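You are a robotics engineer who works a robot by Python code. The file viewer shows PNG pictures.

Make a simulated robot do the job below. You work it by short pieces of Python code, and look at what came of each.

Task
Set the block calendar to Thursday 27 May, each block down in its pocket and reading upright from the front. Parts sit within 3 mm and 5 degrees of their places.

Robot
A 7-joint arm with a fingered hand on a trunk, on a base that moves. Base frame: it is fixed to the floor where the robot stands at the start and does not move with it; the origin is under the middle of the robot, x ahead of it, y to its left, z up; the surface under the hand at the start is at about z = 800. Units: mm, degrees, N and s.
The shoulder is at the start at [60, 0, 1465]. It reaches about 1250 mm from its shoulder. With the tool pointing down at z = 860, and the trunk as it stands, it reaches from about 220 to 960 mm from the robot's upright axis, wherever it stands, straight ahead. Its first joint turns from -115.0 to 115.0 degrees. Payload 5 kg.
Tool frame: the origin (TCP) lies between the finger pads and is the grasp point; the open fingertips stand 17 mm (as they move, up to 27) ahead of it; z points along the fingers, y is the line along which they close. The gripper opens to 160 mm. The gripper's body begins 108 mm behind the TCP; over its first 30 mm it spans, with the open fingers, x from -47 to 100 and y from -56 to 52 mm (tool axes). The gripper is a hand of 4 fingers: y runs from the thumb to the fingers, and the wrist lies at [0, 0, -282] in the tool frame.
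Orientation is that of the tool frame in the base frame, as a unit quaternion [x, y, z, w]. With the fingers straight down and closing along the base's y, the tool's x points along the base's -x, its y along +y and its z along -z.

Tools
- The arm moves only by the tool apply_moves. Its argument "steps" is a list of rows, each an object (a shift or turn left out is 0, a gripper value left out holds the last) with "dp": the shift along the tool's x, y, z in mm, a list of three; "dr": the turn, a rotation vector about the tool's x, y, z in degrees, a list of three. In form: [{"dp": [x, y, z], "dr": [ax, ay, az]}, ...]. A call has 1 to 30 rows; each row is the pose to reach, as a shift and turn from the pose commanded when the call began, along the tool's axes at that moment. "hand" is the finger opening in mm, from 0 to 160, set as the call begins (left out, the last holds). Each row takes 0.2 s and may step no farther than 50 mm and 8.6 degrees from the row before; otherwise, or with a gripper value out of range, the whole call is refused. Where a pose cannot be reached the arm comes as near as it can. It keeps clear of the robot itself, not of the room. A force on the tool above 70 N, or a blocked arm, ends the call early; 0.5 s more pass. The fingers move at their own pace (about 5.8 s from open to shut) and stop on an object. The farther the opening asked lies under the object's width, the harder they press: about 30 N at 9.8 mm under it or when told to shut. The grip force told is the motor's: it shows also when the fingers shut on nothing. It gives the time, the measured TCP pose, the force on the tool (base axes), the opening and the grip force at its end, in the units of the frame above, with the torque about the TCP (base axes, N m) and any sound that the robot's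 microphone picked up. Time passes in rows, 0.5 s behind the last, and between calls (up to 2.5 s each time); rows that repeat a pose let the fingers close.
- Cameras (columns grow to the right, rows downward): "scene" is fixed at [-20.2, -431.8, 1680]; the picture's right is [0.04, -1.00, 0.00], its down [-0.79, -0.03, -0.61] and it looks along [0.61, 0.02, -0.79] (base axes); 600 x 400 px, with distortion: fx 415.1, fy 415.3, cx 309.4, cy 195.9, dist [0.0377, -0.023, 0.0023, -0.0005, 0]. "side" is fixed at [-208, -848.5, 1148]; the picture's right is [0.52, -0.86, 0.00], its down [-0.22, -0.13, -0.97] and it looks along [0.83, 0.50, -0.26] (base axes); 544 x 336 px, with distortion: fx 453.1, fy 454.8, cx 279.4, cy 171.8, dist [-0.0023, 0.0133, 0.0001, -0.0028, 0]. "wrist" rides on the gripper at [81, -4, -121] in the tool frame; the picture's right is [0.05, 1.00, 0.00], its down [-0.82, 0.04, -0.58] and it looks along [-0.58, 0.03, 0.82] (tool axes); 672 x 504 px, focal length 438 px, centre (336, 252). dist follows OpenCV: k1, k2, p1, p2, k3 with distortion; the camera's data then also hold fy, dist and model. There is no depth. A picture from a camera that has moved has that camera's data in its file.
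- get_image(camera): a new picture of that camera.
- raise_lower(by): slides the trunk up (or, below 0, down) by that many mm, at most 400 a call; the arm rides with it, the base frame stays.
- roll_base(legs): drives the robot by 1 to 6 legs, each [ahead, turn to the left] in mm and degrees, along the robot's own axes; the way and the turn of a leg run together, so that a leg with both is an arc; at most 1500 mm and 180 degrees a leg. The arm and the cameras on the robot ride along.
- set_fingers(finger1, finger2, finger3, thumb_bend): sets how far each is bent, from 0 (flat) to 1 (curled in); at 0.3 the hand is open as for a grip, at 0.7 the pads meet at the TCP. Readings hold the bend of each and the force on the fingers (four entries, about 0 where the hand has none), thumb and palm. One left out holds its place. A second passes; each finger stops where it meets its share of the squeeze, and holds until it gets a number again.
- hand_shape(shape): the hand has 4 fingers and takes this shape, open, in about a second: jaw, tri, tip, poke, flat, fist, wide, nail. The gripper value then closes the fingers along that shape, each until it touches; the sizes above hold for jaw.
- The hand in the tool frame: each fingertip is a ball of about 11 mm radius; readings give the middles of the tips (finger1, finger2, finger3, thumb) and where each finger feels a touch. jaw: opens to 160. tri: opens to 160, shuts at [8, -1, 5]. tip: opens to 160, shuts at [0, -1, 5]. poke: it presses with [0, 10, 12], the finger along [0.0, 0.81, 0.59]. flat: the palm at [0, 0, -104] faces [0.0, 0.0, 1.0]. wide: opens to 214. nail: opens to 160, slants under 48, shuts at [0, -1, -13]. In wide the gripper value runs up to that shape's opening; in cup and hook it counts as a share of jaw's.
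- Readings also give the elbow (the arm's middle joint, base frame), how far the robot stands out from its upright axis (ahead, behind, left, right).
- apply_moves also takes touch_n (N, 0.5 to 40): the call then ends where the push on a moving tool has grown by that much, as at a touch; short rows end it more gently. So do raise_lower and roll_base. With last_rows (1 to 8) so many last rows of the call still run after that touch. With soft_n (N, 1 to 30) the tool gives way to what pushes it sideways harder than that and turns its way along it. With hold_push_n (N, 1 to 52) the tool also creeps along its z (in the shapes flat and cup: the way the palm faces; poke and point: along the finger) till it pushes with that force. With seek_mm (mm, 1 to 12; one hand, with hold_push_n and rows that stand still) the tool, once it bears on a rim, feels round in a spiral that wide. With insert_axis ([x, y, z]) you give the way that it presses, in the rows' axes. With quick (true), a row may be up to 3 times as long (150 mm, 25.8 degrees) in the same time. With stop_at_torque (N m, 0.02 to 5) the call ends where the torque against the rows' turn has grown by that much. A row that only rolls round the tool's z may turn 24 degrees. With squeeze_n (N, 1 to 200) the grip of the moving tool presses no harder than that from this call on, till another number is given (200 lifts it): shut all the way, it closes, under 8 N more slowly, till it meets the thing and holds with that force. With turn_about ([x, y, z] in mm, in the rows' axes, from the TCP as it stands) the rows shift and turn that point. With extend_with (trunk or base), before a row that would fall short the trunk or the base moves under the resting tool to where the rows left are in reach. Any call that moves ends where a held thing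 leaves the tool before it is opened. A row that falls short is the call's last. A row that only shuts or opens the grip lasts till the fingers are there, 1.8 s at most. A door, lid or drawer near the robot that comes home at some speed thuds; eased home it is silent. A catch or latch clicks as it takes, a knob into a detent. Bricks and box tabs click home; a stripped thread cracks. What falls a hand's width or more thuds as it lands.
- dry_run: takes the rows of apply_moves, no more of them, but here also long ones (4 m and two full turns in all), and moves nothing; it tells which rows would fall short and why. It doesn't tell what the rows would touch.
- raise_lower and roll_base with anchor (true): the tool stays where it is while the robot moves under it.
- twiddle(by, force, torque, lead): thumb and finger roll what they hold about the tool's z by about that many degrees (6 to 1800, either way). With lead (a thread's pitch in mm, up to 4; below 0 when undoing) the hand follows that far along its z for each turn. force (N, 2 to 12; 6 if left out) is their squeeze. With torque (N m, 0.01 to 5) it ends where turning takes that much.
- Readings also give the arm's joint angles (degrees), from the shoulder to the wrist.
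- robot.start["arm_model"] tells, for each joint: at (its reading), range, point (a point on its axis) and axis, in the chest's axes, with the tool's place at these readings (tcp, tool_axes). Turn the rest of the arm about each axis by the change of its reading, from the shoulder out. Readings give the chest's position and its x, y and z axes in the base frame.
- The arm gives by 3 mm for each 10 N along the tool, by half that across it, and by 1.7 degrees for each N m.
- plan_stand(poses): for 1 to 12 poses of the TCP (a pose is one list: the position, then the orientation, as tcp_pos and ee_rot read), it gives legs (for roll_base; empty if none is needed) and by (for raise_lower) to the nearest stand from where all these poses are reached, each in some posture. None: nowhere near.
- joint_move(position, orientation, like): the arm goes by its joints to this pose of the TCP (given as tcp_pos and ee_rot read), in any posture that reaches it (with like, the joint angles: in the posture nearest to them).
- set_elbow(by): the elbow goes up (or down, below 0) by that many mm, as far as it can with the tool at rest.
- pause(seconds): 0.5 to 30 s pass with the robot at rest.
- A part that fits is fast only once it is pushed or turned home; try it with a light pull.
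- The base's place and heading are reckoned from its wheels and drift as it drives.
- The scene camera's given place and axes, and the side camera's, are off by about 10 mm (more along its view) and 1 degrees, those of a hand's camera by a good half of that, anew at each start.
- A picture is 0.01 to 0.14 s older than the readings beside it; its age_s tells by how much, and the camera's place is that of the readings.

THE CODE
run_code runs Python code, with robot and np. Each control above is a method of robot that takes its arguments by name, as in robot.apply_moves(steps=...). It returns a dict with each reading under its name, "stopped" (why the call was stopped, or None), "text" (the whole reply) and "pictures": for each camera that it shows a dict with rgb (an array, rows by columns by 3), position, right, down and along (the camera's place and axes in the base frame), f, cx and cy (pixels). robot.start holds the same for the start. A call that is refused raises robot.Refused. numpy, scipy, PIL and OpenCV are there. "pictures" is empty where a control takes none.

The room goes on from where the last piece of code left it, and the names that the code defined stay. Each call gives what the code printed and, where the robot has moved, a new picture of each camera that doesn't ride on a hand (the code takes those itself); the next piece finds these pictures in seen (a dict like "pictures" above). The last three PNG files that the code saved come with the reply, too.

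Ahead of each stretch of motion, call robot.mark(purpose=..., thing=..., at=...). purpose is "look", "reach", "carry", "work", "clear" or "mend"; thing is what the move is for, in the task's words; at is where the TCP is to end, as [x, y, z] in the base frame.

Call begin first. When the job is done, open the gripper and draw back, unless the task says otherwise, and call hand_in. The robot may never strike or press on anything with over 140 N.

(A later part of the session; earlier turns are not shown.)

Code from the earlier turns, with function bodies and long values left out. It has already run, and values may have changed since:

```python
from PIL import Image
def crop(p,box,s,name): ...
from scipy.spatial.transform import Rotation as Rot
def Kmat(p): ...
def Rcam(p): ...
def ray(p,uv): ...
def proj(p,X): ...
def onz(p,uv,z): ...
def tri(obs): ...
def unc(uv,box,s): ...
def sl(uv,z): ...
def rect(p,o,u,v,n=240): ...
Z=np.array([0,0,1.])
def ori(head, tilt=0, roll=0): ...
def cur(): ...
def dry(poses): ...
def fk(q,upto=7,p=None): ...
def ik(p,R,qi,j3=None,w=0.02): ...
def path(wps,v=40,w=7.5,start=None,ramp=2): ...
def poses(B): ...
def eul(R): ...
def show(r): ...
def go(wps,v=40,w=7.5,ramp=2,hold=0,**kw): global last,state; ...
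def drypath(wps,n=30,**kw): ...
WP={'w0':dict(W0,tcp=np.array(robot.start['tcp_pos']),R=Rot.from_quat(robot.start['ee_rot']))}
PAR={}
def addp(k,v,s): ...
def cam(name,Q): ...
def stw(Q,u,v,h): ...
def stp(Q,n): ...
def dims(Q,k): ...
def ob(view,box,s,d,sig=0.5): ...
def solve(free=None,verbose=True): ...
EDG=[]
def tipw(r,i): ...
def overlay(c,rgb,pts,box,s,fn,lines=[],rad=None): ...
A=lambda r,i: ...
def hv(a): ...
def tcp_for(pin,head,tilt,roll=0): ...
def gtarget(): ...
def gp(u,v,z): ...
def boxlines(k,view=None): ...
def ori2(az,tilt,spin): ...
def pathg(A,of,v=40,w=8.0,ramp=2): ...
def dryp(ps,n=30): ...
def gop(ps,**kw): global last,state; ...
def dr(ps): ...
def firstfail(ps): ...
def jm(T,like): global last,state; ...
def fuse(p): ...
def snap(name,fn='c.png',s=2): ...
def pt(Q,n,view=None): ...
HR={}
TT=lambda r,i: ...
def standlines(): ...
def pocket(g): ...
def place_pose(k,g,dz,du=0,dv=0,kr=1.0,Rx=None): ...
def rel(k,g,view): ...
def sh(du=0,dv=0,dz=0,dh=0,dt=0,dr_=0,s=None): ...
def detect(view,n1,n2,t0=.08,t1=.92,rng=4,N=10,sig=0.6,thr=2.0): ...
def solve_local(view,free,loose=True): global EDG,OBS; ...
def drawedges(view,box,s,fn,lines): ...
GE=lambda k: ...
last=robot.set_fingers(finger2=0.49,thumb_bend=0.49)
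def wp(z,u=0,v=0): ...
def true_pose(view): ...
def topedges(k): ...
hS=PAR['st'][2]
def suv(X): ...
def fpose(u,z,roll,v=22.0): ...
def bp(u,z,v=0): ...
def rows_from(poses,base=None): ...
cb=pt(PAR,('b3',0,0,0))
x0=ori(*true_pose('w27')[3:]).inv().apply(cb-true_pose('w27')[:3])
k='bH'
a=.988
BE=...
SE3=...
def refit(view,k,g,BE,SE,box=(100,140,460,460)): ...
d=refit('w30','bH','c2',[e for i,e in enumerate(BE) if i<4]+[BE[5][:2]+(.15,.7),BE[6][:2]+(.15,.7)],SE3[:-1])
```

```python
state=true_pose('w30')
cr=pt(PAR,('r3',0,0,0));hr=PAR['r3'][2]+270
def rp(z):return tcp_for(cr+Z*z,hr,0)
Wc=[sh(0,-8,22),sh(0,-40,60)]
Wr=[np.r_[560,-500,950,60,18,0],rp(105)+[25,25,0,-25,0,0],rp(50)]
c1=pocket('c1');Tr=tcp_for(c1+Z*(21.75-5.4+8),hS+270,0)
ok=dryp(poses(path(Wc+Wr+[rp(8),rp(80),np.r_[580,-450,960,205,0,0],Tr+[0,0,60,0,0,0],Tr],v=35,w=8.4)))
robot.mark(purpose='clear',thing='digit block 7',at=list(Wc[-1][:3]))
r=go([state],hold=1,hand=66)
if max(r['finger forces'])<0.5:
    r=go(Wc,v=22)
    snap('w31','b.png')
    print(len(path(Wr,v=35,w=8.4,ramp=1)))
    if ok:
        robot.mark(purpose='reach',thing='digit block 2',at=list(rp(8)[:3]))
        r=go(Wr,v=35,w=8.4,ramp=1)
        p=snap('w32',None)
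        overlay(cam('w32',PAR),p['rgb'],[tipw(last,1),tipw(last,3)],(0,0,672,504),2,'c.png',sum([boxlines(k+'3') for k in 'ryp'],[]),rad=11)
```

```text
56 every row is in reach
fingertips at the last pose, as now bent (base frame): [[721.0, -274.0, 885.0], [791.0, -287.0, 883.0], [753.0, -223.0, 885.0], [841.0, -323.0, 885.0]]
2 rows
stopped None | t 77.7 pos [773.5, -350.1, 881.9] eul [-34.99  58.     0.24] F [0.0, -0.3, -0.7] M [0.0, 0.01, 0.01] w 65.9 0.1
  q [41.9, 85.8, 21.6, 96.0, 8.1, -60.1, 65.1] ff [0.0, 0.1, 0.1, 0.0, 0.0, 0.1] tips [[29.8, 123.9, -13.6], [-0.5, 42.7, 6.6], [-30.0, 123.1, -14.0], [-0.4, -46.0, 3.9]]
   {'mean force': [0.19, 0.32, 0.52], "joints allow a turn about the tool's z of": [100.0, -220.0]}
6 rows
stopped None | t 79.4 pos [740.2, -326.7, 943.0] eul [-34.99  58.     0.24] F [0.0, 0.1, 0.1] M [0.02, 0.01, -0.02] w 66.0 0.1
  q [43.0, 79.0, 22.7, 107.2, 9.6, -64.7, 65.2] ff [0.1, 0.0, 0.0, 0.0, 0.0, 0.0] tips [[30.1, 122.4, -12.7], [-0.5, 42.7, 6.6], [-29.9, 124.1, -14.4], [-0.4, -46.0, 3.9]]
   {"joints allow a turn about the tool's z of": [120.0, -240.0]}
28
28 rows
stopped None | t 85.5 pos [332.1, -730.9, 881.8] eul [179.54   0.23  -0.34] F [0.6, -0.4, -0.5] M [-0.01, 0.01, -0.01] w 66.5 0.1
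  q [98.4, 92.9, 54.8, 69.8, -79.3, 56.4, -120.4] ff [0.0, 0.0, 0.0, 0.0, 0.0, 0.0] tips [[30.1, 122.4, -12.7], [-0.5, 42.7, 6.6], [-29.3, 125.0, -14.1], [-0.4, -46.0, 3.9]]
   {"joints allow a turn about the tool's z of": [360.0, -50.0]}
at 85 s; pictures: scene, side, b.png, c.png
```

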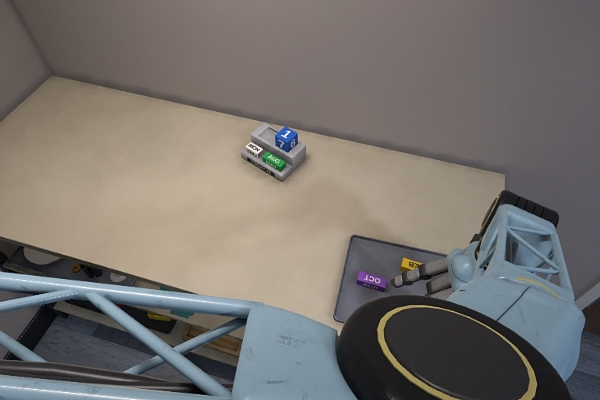

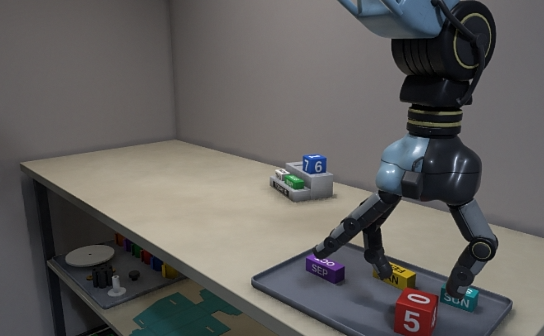

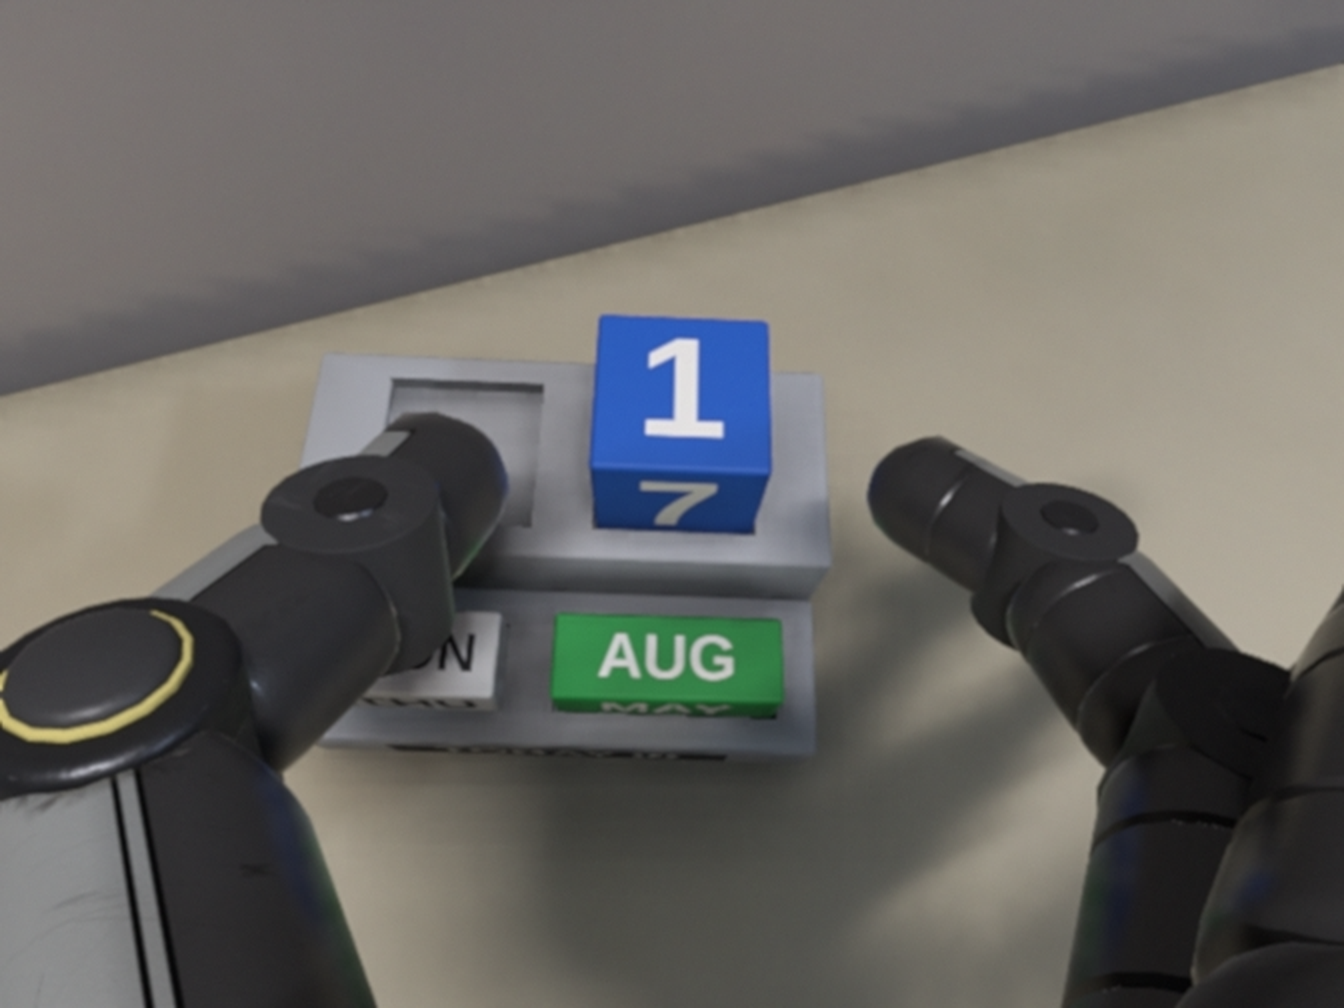

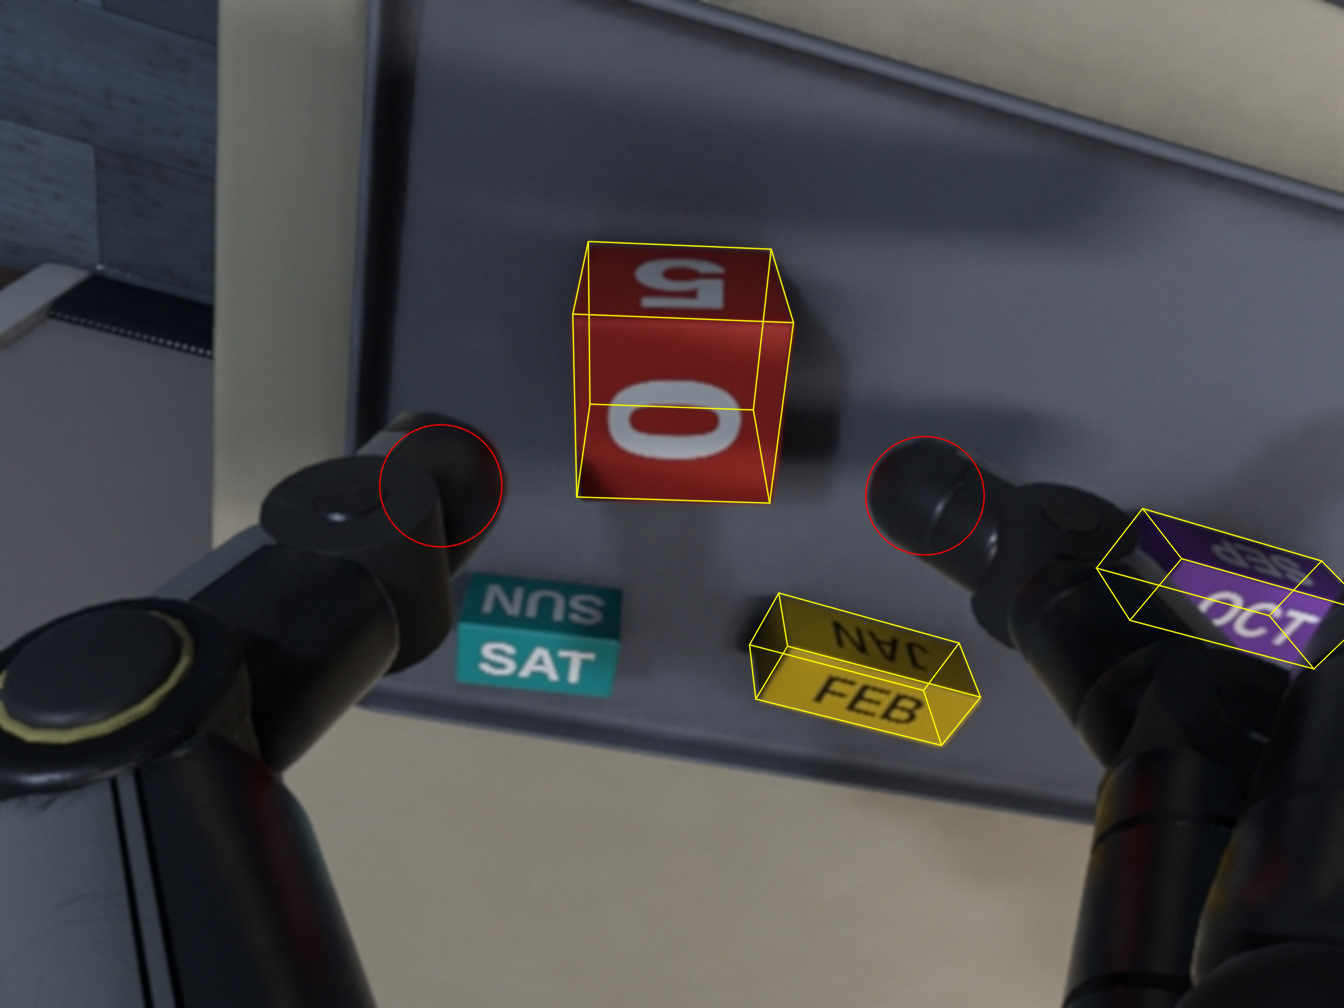

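```python
state=true_pose('w32')
r=go([rp(35),rp(9)],v=14,ramp=2)
if not r['stopped'] and max(r['finger forces'])<0.5:
    p=snap('w33','a.png',1)
    uv=proj(cam('w33',PAR),[pt(PAR,('r3',a,b,1)) for a in(-.7,.7) for b in(-.7,.7)]).round().astype(int)
    cols=np.array([p['rgb'][v,u] for u,v in uv]).astype(int);print(cols)
    if (cols[:,0]>2*cols[:,2]).all():
        r=go([state],hold=3,hand=30,squeeze_n=12)
        snap('w34',None)
        Tr=tcp_for(c1+Z*(21.75-5.4+9),hS+270,0)
        W_=[state+[0,0,55,1,0,0],np.r_[560,-480,965,205,0,0],Tr+np.r_[-25*hv(hS)-10*hv(hS-90)+70*Z,-2,0,0],Tr+[0,0,24,0,0,0]]
        if r['finger forces'][1]>8 and dryp(poses(path(W_+[Tr,Tr+[0,0,80,0,0,0]],v=35))):
            robot.mark(purpose='carry',thing='digit block 2',at=list(Tr[:3]))
            r=go(W_,v=36,ramp=3)
            snap('w35')
```

```text
6 rows
stopped None | t 86.9 pos [332.3, -732.4, 839.1] eul [179.54   0.23   0.23] F [0.2, 0.2, 0.1] M [-0.01, -0.02, -0.01] w 66.5 0.0
  q [97.0, 96.3, 53.8, 66.1, -80.7, 54.5, -121.1] ff [0.0, 0.0, 0.0, 0.1, 0.1, 0.1] tips [[30.1, 122.4, -12.7], [-0.5, 42.7, 6.6], [-29.3, 125.0, -14.1], [-0.4, -46.0, 3.9]]
   {"joints allow a turn about the tool's z of": [360.0, -50.0]}
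[[121  32  31]
 [133  35  31]
 [111  30  27]
 [110  28  26]]
4 rows
stopped None | t 89.0 pos [333.3, -732.9, 840.4] eul [179.43  -0.34   0.23] F [0.0, 0.1, 0.7] M [0.01, -0.02, 0.02] w 39.4 12.3
  q [97.2, 96.4, 53.9, 66.2, -80.6, 54.2, -121.3] ff [0.0, 10.5, 0.0, 0.1, 10.4, 0.1] tips [[30.1, 99.6, 3.4], [-0.7, 28.3, 5.7], [-29.4, 98.7, 2.5], [0.2, -33.0, 3.8]]
   {'mean force': [0.25, -0.04, 0.12], 'touch': [None, [0.4, 21.1, 6.1], None, [-0.1, -23.6, 4.0]], "joints allow a turn about the tool's z of": [360.0, -50.0]}
28 every row is in reach
fingertips at the last pose, as now bent (base frame): [[717.0, -271.0, 965.0], [792.0, -287.0, 963.0], [752.0, -222.0, 965.0], [842.0, -323.0, 965.0]]
25 rows
stopped None | t 94.5 pos [816.6, -304.3, 912.3] eul [-125.49    0.21    0.41] F [1.1, -0.2, 0.4] M [0.01, 0.04, 0.01] w 39.3 11.3
  q [50.8, 95.6, 63.1, 64.8, -83.9, 63.3, -130.5] ff [0.0, 10.4, 0.0, 0.1, 10.4, 0.1] tips [[30.0, 95.2, 5.0], [-0.7, 28.3, 5.7], [-30.8, 97.9, 4.1], [0.2, -33.0, 3.8]]
   {'touch': [None, [0.2, 20.5, 6.9], None, [-0.4, -23.3, 3.7]], "joints allow a turn about the tool's z of": [310.0, -40.0]}
at 95 s; pictures: scene, side, a.png, c.png
```

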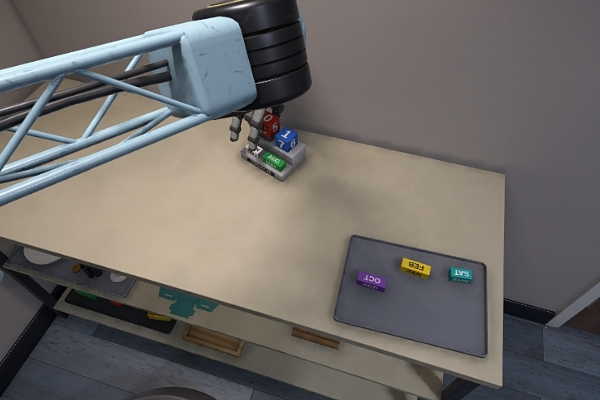

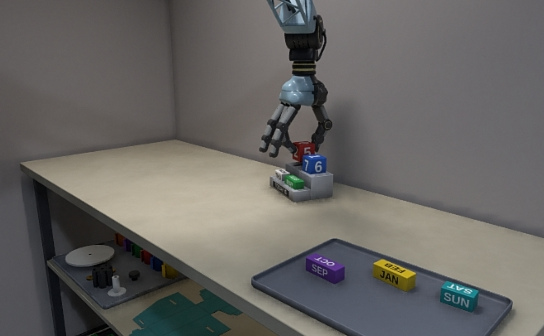

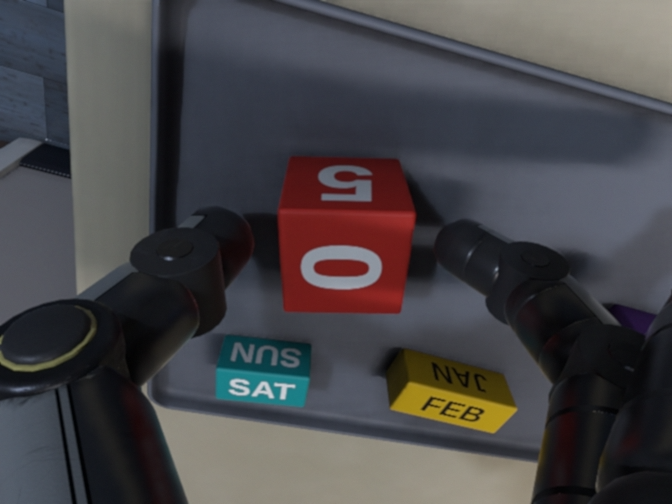

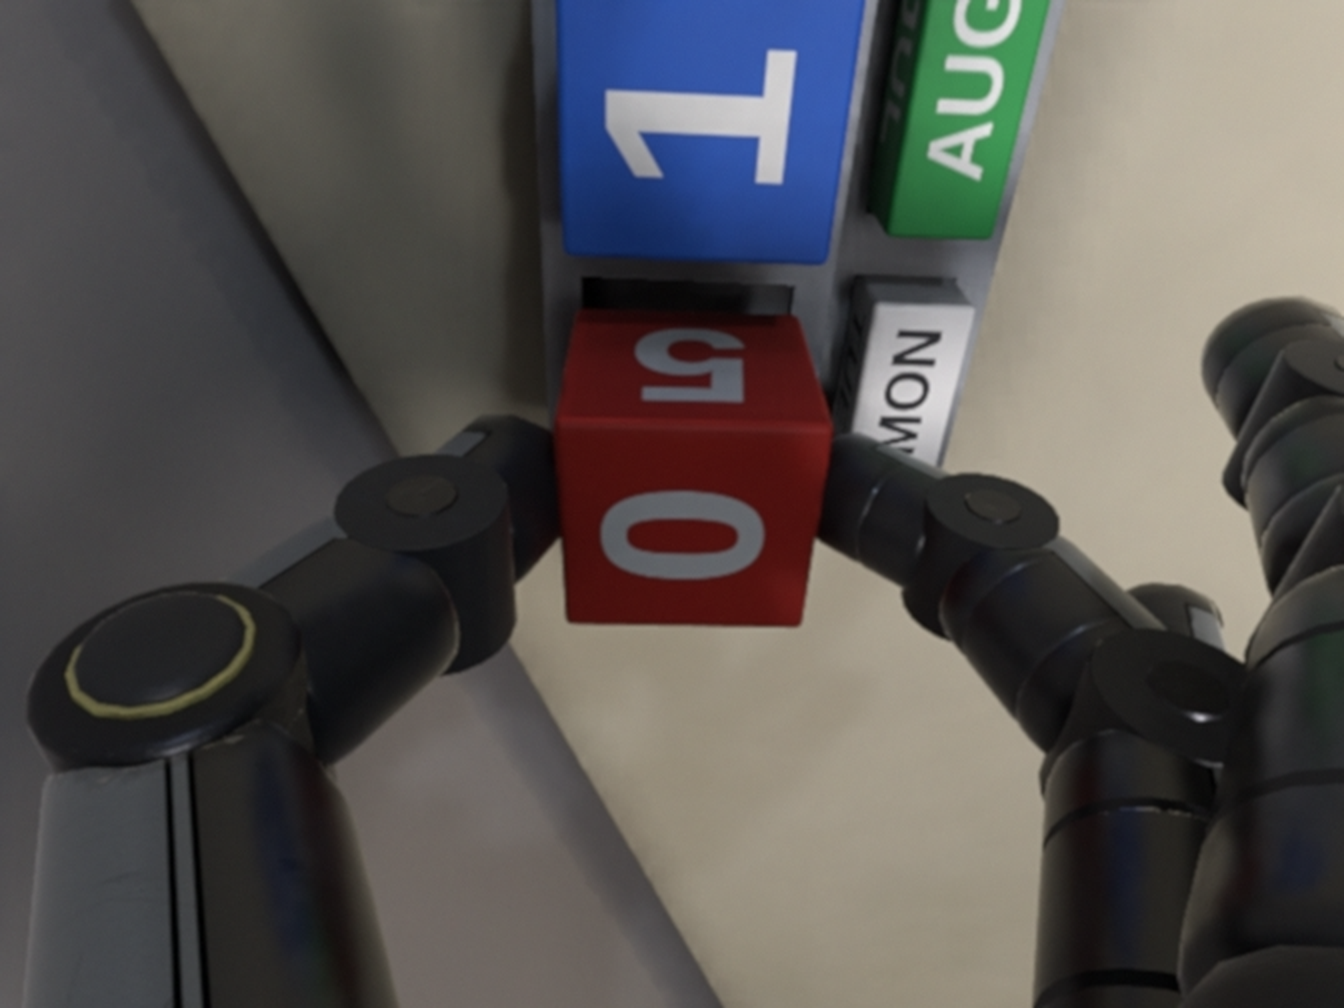

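```python
HR['rH']=ori(270,0).inv()
tp=true_pose('w34');x0=ori(*tp[3:]).inv().apply(cr-tp[:3]);print('from the pick',x0)
addp('rH',np.r_[x0,0,0,0],[1.2,1.5,1.0,.5,.7,.7])
k='rH';a=.988
RE=[((k,1,a,a),(k,-1,a,a)),((k,1,-1,.96),(k,-1,-1,.96)),((k,.995,1,.98),(k,.995,-1,.98)),((k,-.995,1,.98),(k,-.995,-1,.98)),((k,1,-a,-a),(k,-1,-a,-a)),((k,a,-a,1),(k,a,-a,-1),.2,.9),((k,-a,-a,1),(k,-a,-a,-1),.2,.9)]
RE=RE[:1]+RE[2:]
SE5=[('up.BL','up.BR',.45,.95),('lo.FL','lo.FR',.5,.9),('c1.FR','c1.BR')]
ob('w35',(0,0),2,[('c1.BR',(582,278)),('c1.FR',(794,286)),('wk.BR',(857,276)),('wk.FR',(958,280))],0.5)
solve_local('w35',['ew35'])
for rng in(5,2):
    for e in RE:detect('w35',*e,rng=rng,N=6)
    for e in SE5:detect('w35',*e,rng=2,N=6)
    solve_local('w35',['ew35','rH'])
print(PAR['ew35']);d=rel('rH','c1','w35')
drawedges('w35',(230,0,560,330),4,'c.png',standlines()+boxlines('rH','w35'))
```

```text
from the pick [-0.46 -0.43 14.63]
w35 pts rms 0.41 max 0.75
w35 pts rms 0.62 max 1.19
w35 edge rms 0.37
rH [ 0.5  -1.13 12.74  0.06 -0.91  0.69] +- [0.15 0.09 0.2  0.39 0.28 0.28]
w35 pts rms 0.63 max 1.21
w35 edge rms 0.37
rH [ 0.48 -1.13 12.74  0.17 -0.89  0.65] +- [0.15 0.09 0.2  0.39 0.27 0.27]
[-0.99  0.22 -0.17 -0.18  0.24 -0.14]
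bottom centre (right,back,up) [ 1.75  0.65 17.67] yaw 0.29 right end up 0.39 back up 1.21
at 95 s; pictures: c.png
```

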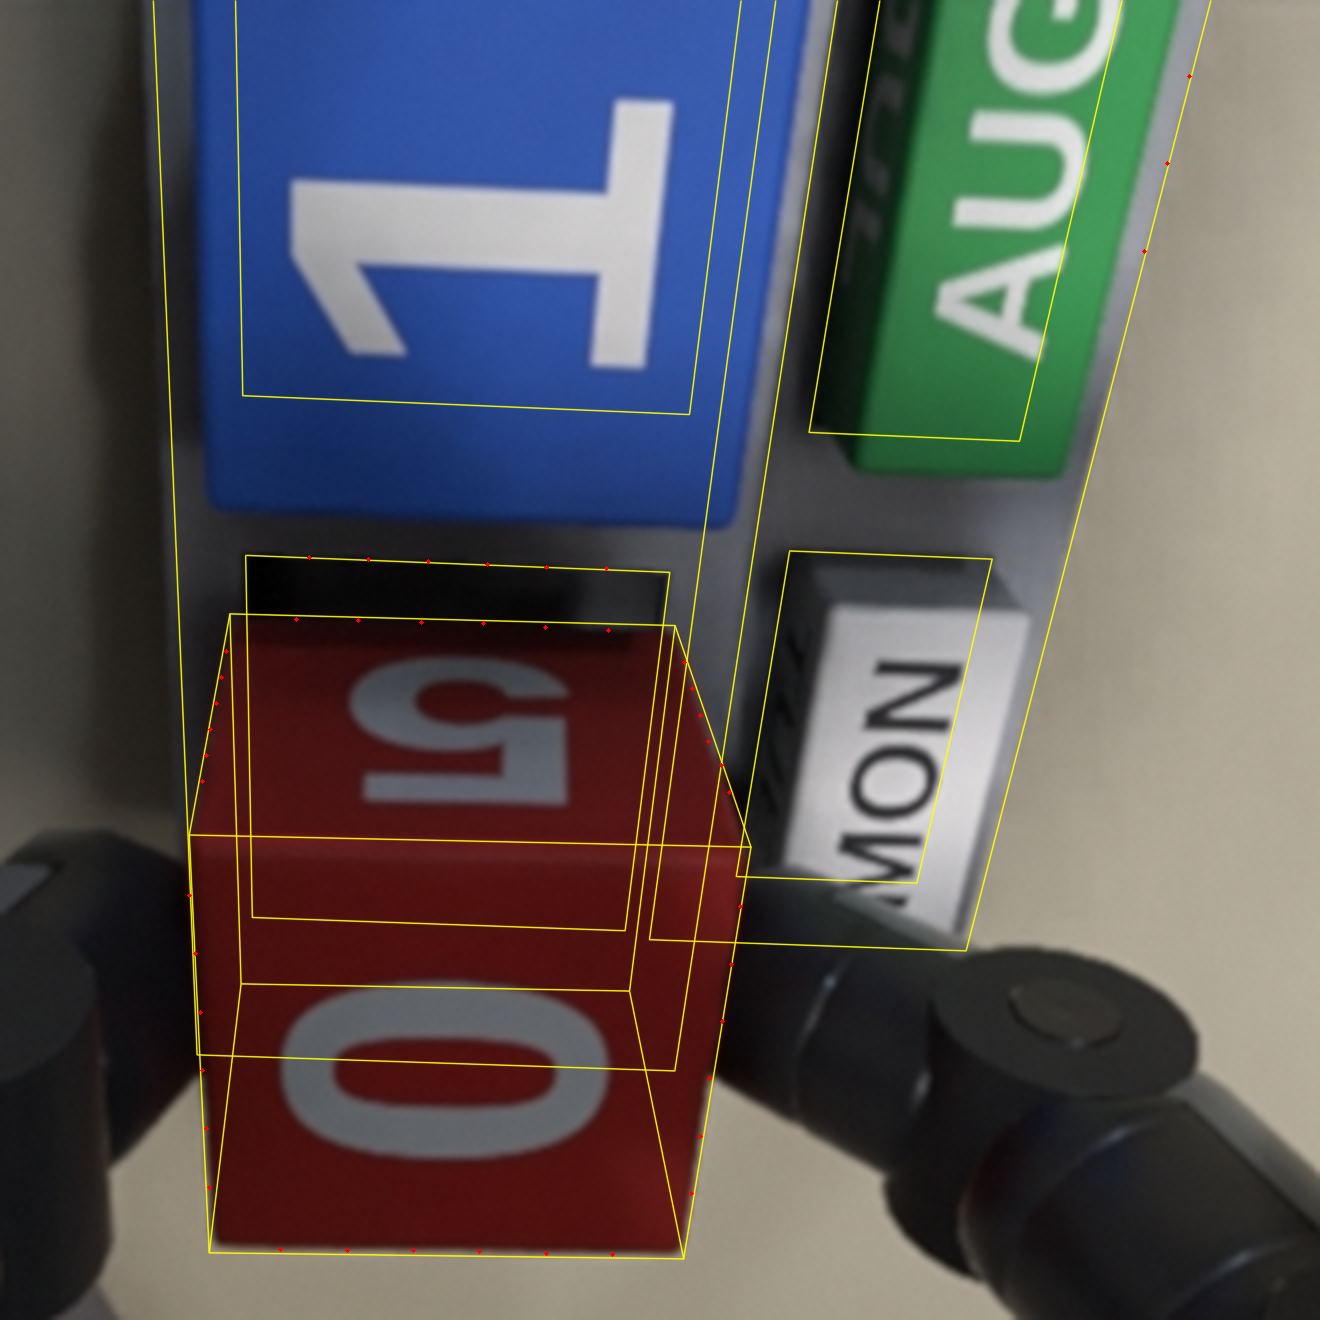

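```python
def corr(view,k,du,dv,dz,yaw=0,backup=0,rightup=0):
    s=true_pose(view);cen=pt(PAR,(k,0,0,-1),view)
    dR=Rot.from_rotvec(yaw*Z+backup*hv(hS-90)-rightup*hv(hS),degrees=True)
    e=eul(dR*ori(*s[3:]));e[0]+=360*round((s[3]-e[0])/360)
    return np.r_[cen+dR.apply(s[:3]-cen)+du*hv(hS-90)+dv*hv(hS)+dz*Z,e]
state=true_pose('w35')
r=go([corr('w35','rH',-1.4,-.6,-14.7,-.25,-.9,-.2)],v=6,ramp=1)
snap('w36',None)
SE5=[('lo.FL','lo.FR',.5,.85),('c1.FR','c1.BR'),('up.BL','up.BR',.3,.8)]
d=refit('w36','rH','c1',RE,SE5,(230,0,560,330))
crop(WP['w36'],(250,90,510,230),5,'b.png')
```

```text
4 rows
stopped None | t 95.8 pos [817.7, -303.1, 897.3] eul [-125.49   -0.21   -0.66] F [-0.1, 0.1, -1.1] M [-0.01, 0.0, 0.01] w 39.3 11.5
  q [50.0, 96.9, 63.0, 62.4, -82.8, 63.1, -132.3] ff [0.1, 10.3, 0.0, 0.0, 10.4, 0.1] tips [[30.0, 95.2, 5.0], [-0.7, 28.3, 5.7], [-30.8, 97.9, 4.1], [0.2, -33.0, 3.8]]
   {'touch': [None, [-0.5, 21.5, 6.1], None, [0.1, -22.4, 4.0]], "joints allow a turn about the tool's z of": [310.0, -40.0]}
w36 edge rms 0.47
rH [ 0.51 -1.09 12.67  0.1  -0.84  0.87] +- [0.16 0.09 0.21 0.4  0.28 0.27]
w36 edge rms 0.47
rH [ 0.52 -1.09 12.66  0.1  -0.83  0.86] +- [0.16 0.09 0.21 0.4  0.28 0.27]
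bottom centre (right,back,up) [-0.98 -1.01  3.55] yaw 0.72 right end up -0.23 back up 0.02
at 96 s; pictures: scene, side, c.png, b.png
```

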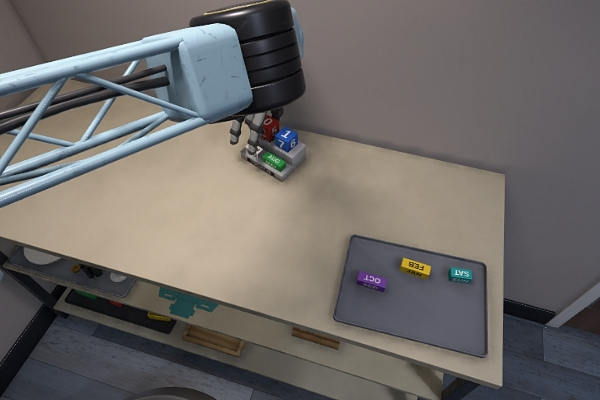

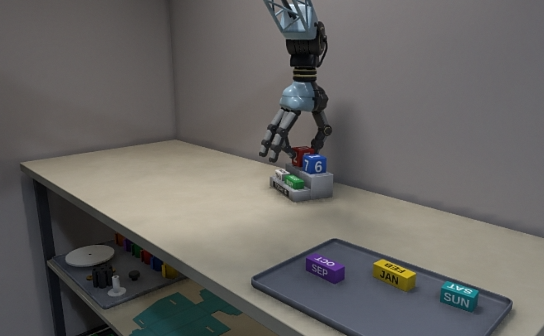

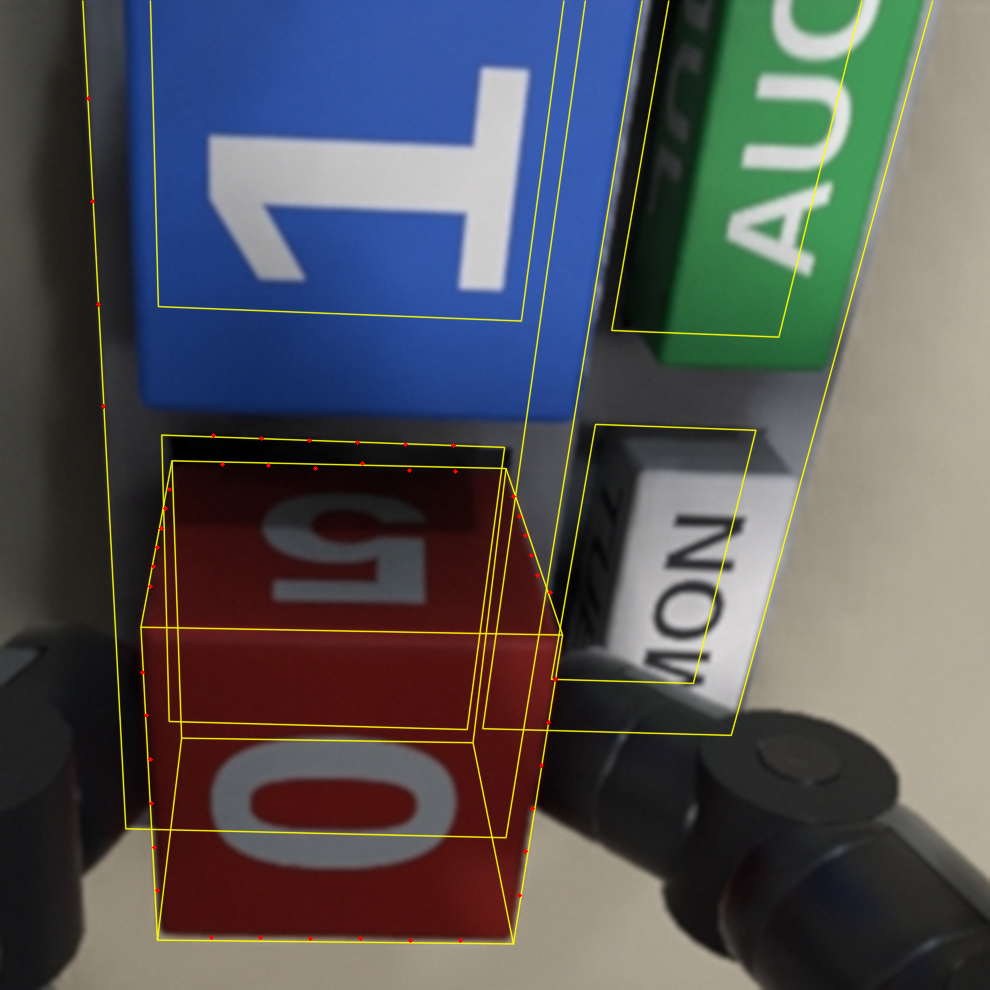

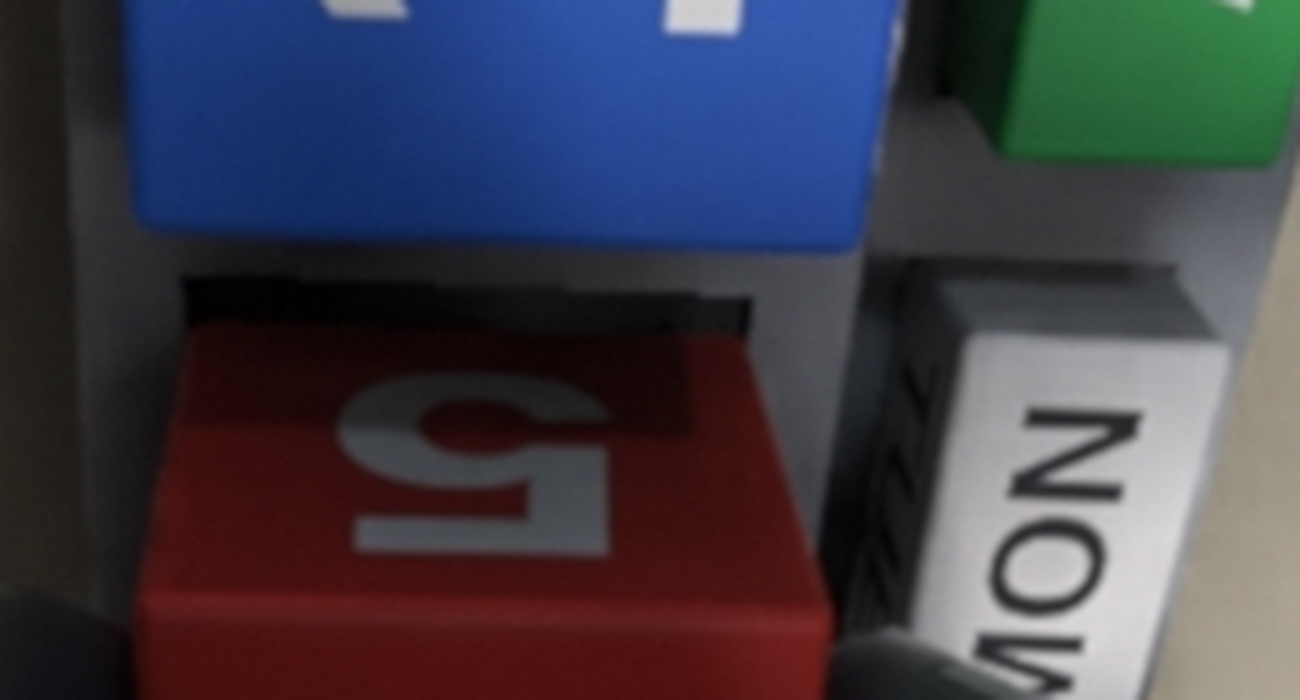

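```python
EDG[:]=[e for e in EDG if not(e[0]=='w36' and e[1]=='up.BL')]
ob('w36',(250,90),5,[('c1.BR',(184,274)),('c1.FR',(752,296)),('wk.FR',(1176,266)),('wk.BR',(908,257))],0.4)
solve_local('w36',['ew36','rH']);d=rel('rH','c1','w36');print(PAR['ew36'])
state=true_pose('w36')
A1=corr('w36','rH',-d[0],-d[1],-.7,-.7);A2=A1+[0,0,-d[2]-5.4-.3,0,0,0]
r=go([A1,A2],v=1.6,ramp=0,touch_n=3)
snap('w37',None)
crop(WP['w37'],(250,90,510,230),5,'b.png')
```

```text
w36 pts rms 0.3 max 0.72
w36 edge rms 0.49
rH [ 0.51 -1.13 12.67  0.1  -0.83  0.86] +- [0.16 0.09 0.21 0.4  0.28 0.27]
bottom centre (right,back,up) [-1.06  0.18  3.39] yaw 0.64 right end up -0.25 back up 0.27
[-0.78  0.13 -0.39 -0.09 -0.05  0.02]
7 rows
stopped None | t 97.6 pos [815.6, -304.3, 888.9] eul [-126.25   -0.26   -0.51] F [-0.1, 1.1, 2.9] M [0.0, -0.07, -0.01] w 39.4 11.8
  q [49.8, 97.4, 62.5, 61.8, -82.8, 62.5, -131.9] ff [0.0, 11.4, 0.1, 0.0, 10.4, 0.0] tips [[30.0, 95.2, 5.0], [-0.7, 28.3, 5.7], [-30.8, 97.9, 4.1], [0.2, -33.0, 3.8]]
   {'touch': [None, [-0.1, 21.0, 6.5], None, [0.4, -22.6, 4.1]], "joints allow a turn about the tool's z of": [310.0, -40.0]}
at 98 s; pictures: scene, side, b.png
```

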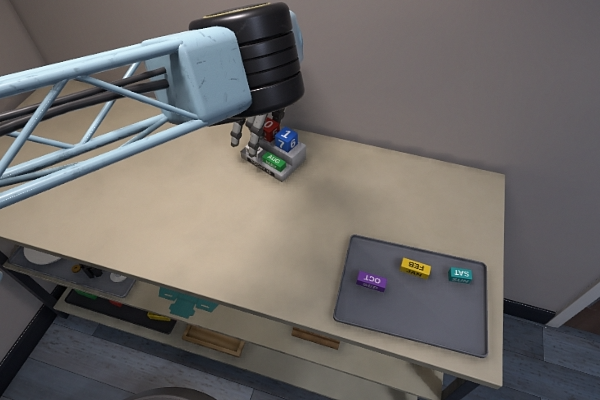

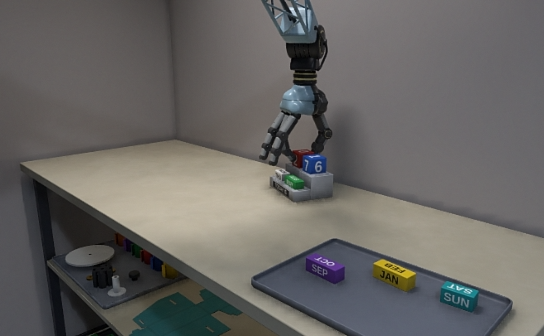

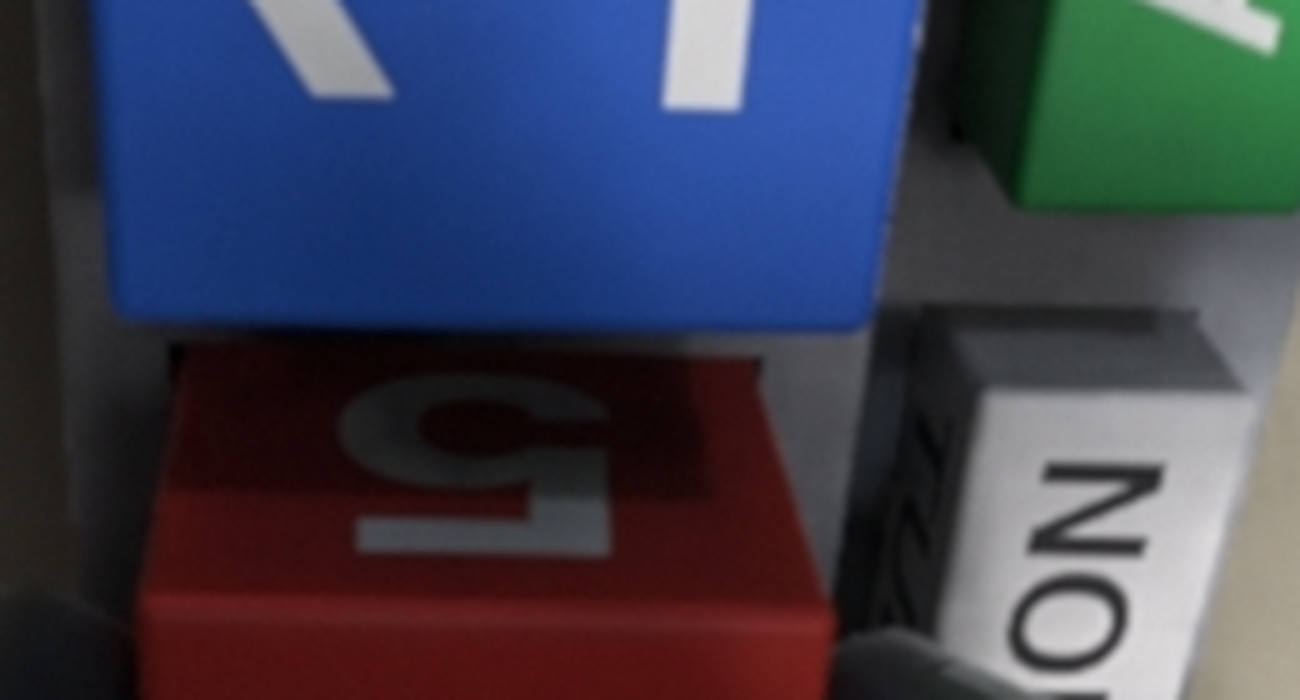

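```python
Wc=[state+[0,0,60,0,0,0],np.r_[750,-280,1000,210,0,0],np.r_[660,-235,1000,170,0,0]]
ok=dryp(poses(path(Wc,v=28)))
robot.mark(purpose='clear',thing='digit block 2',at=list(Wc[-1][:3]))
r=go([state],hold=1,hand=72)
if ok and max(r['finger forces'])<0.5:
    r=go(Wc,v=28,hand=120)
    snap('w38')
```

```text
14 every row is in reach
fingertips at the last pose, as now bent (base frame): [[647.0, -136.0, 996.0], [665.0, -206.0, 995.0], [707.0, -143.0, 997.0], [654.0, -267.0, 997.0]]
2 rows
stopped None | t 99.4 pos [816.5, -304.8, 888.3] eul [-126.25   -0.26   -0.51] F [0.2, -1.2, 0.1] M [-0.01, 0.01, -0.01] w 71.2 0.0
  q [49.7, 97.5, 62.5, 61.7, -82.7, 62.5, -132.0] ff [0.0, 0.0, 0.0, 0.1, 0.0, 0.0] tips [[30.1, 123.9, -13.9], [-0.9, 46.9, 5.5], [-29.1, 124.1, -13.8], [0.1, -48.2, 3.8]]
   {'mean force': [-0.15, 0.11, 0.93], "joints allow a turn about the tool's z of": [310.0, -40.0]}
14 rows
stopped None | t 102.7 pos [659.7, -234.9, 1001.7] eul [169.9    0.01  -0.11] F [0.4, -0.7, 0.5] M [-0.01, -0.02, -0.01] w 119.0 0.0
  q [63.6, 80.9, 59.6, 102.4, -87.0, 58.5, -44.5] ff [0.1, 0.0, 0.0, 0.0, 0.1, 0.0] tips [[29.7, 123.8, -15.0], [-0.2, 69.9, 6.1], [-29.1, 124.1, -13.8], [-0.1, -71.6, 4.3]]
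   {"joints allow a turn about the tool's z of": [220.0, -120.0]}
at 103 s; pictures: scene, side, c.png
```

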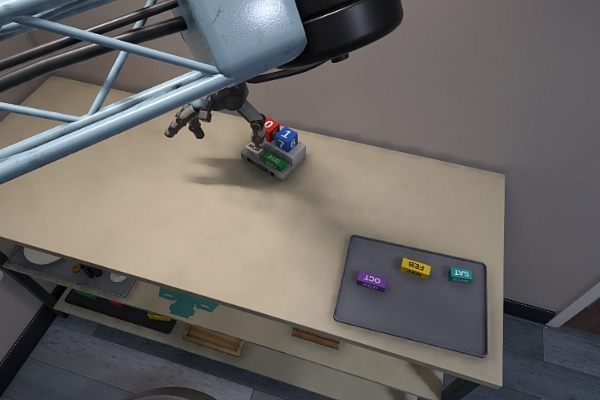

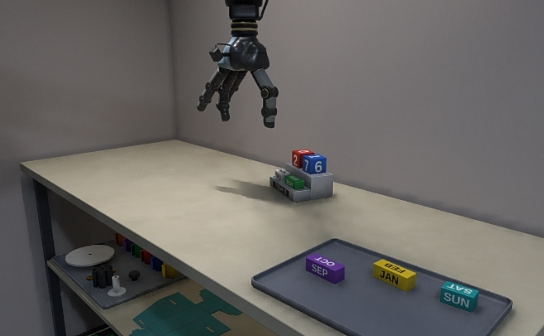

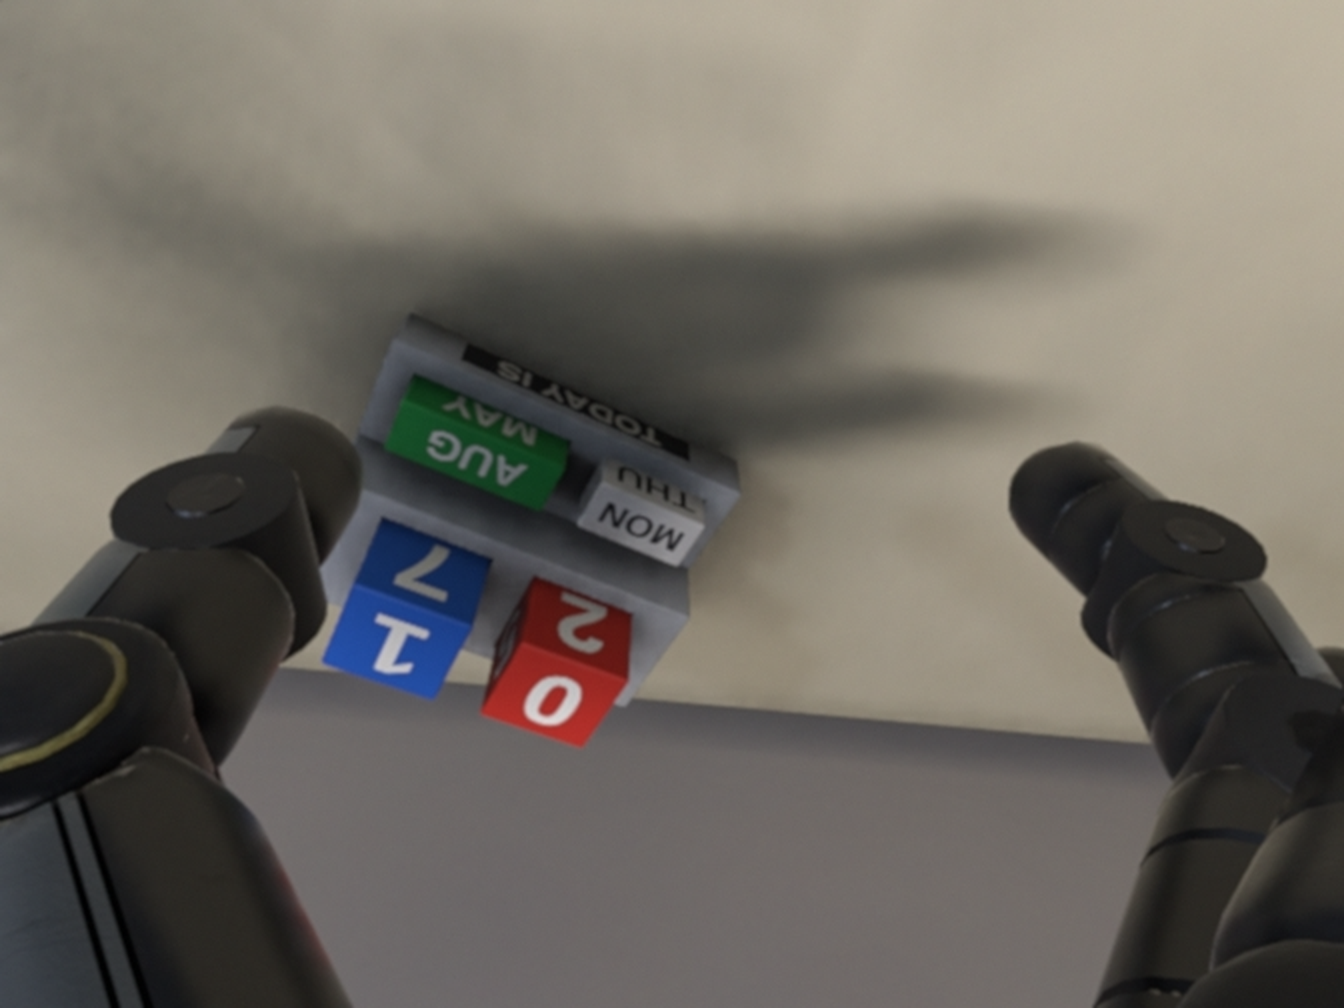

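```python
ob('w38',(0,0),2,[('bot.FR',(412,313)),('lo.FL',(741,492)),('up.FL',(690,617)),('up.BL',(627,707)),('lo.BR',(357,434)),('bot.FL',(736,460))],0.6)
solve_local('w38',['ew38'])
L=[]
for k,g,dp in[('w','wk',4.4),('g','mo',4.4),('r','c1',5.4),('b','c2',5.4)]:
    PAR[k+'F']=np.r_[pocket(g)+Z*(dims(PAR,k)[2]/2-dp),hS,0,0]
    L+=[(pt(PAR,a),pt(PAR,b)) for a,b in topedges(k+'F')]
overlay(cam('w38',PAR),WP['w38']['rgb'],[],(145,140,395,390),5,'c.png',L)
Image.open('c.png').rotate(180).save('c.png')
```

```text
w38 pts rms 0.5 max 0.99
at 103 s; pictures: c.png
```

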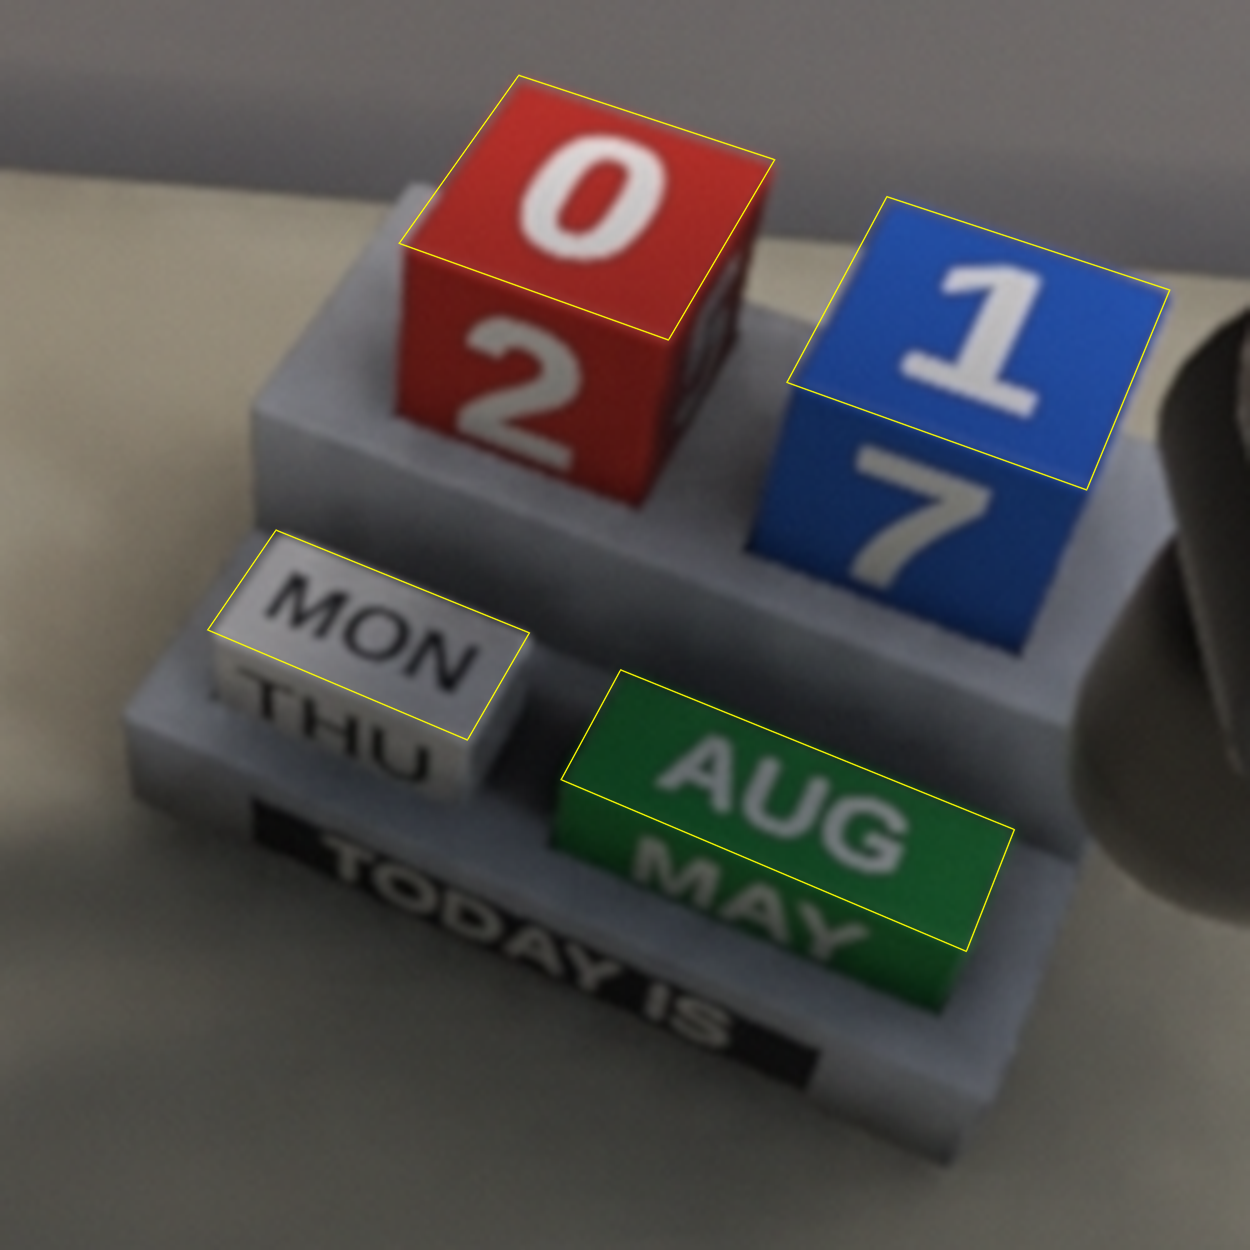

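Request:
hand_in()

```text
Handed in.
```

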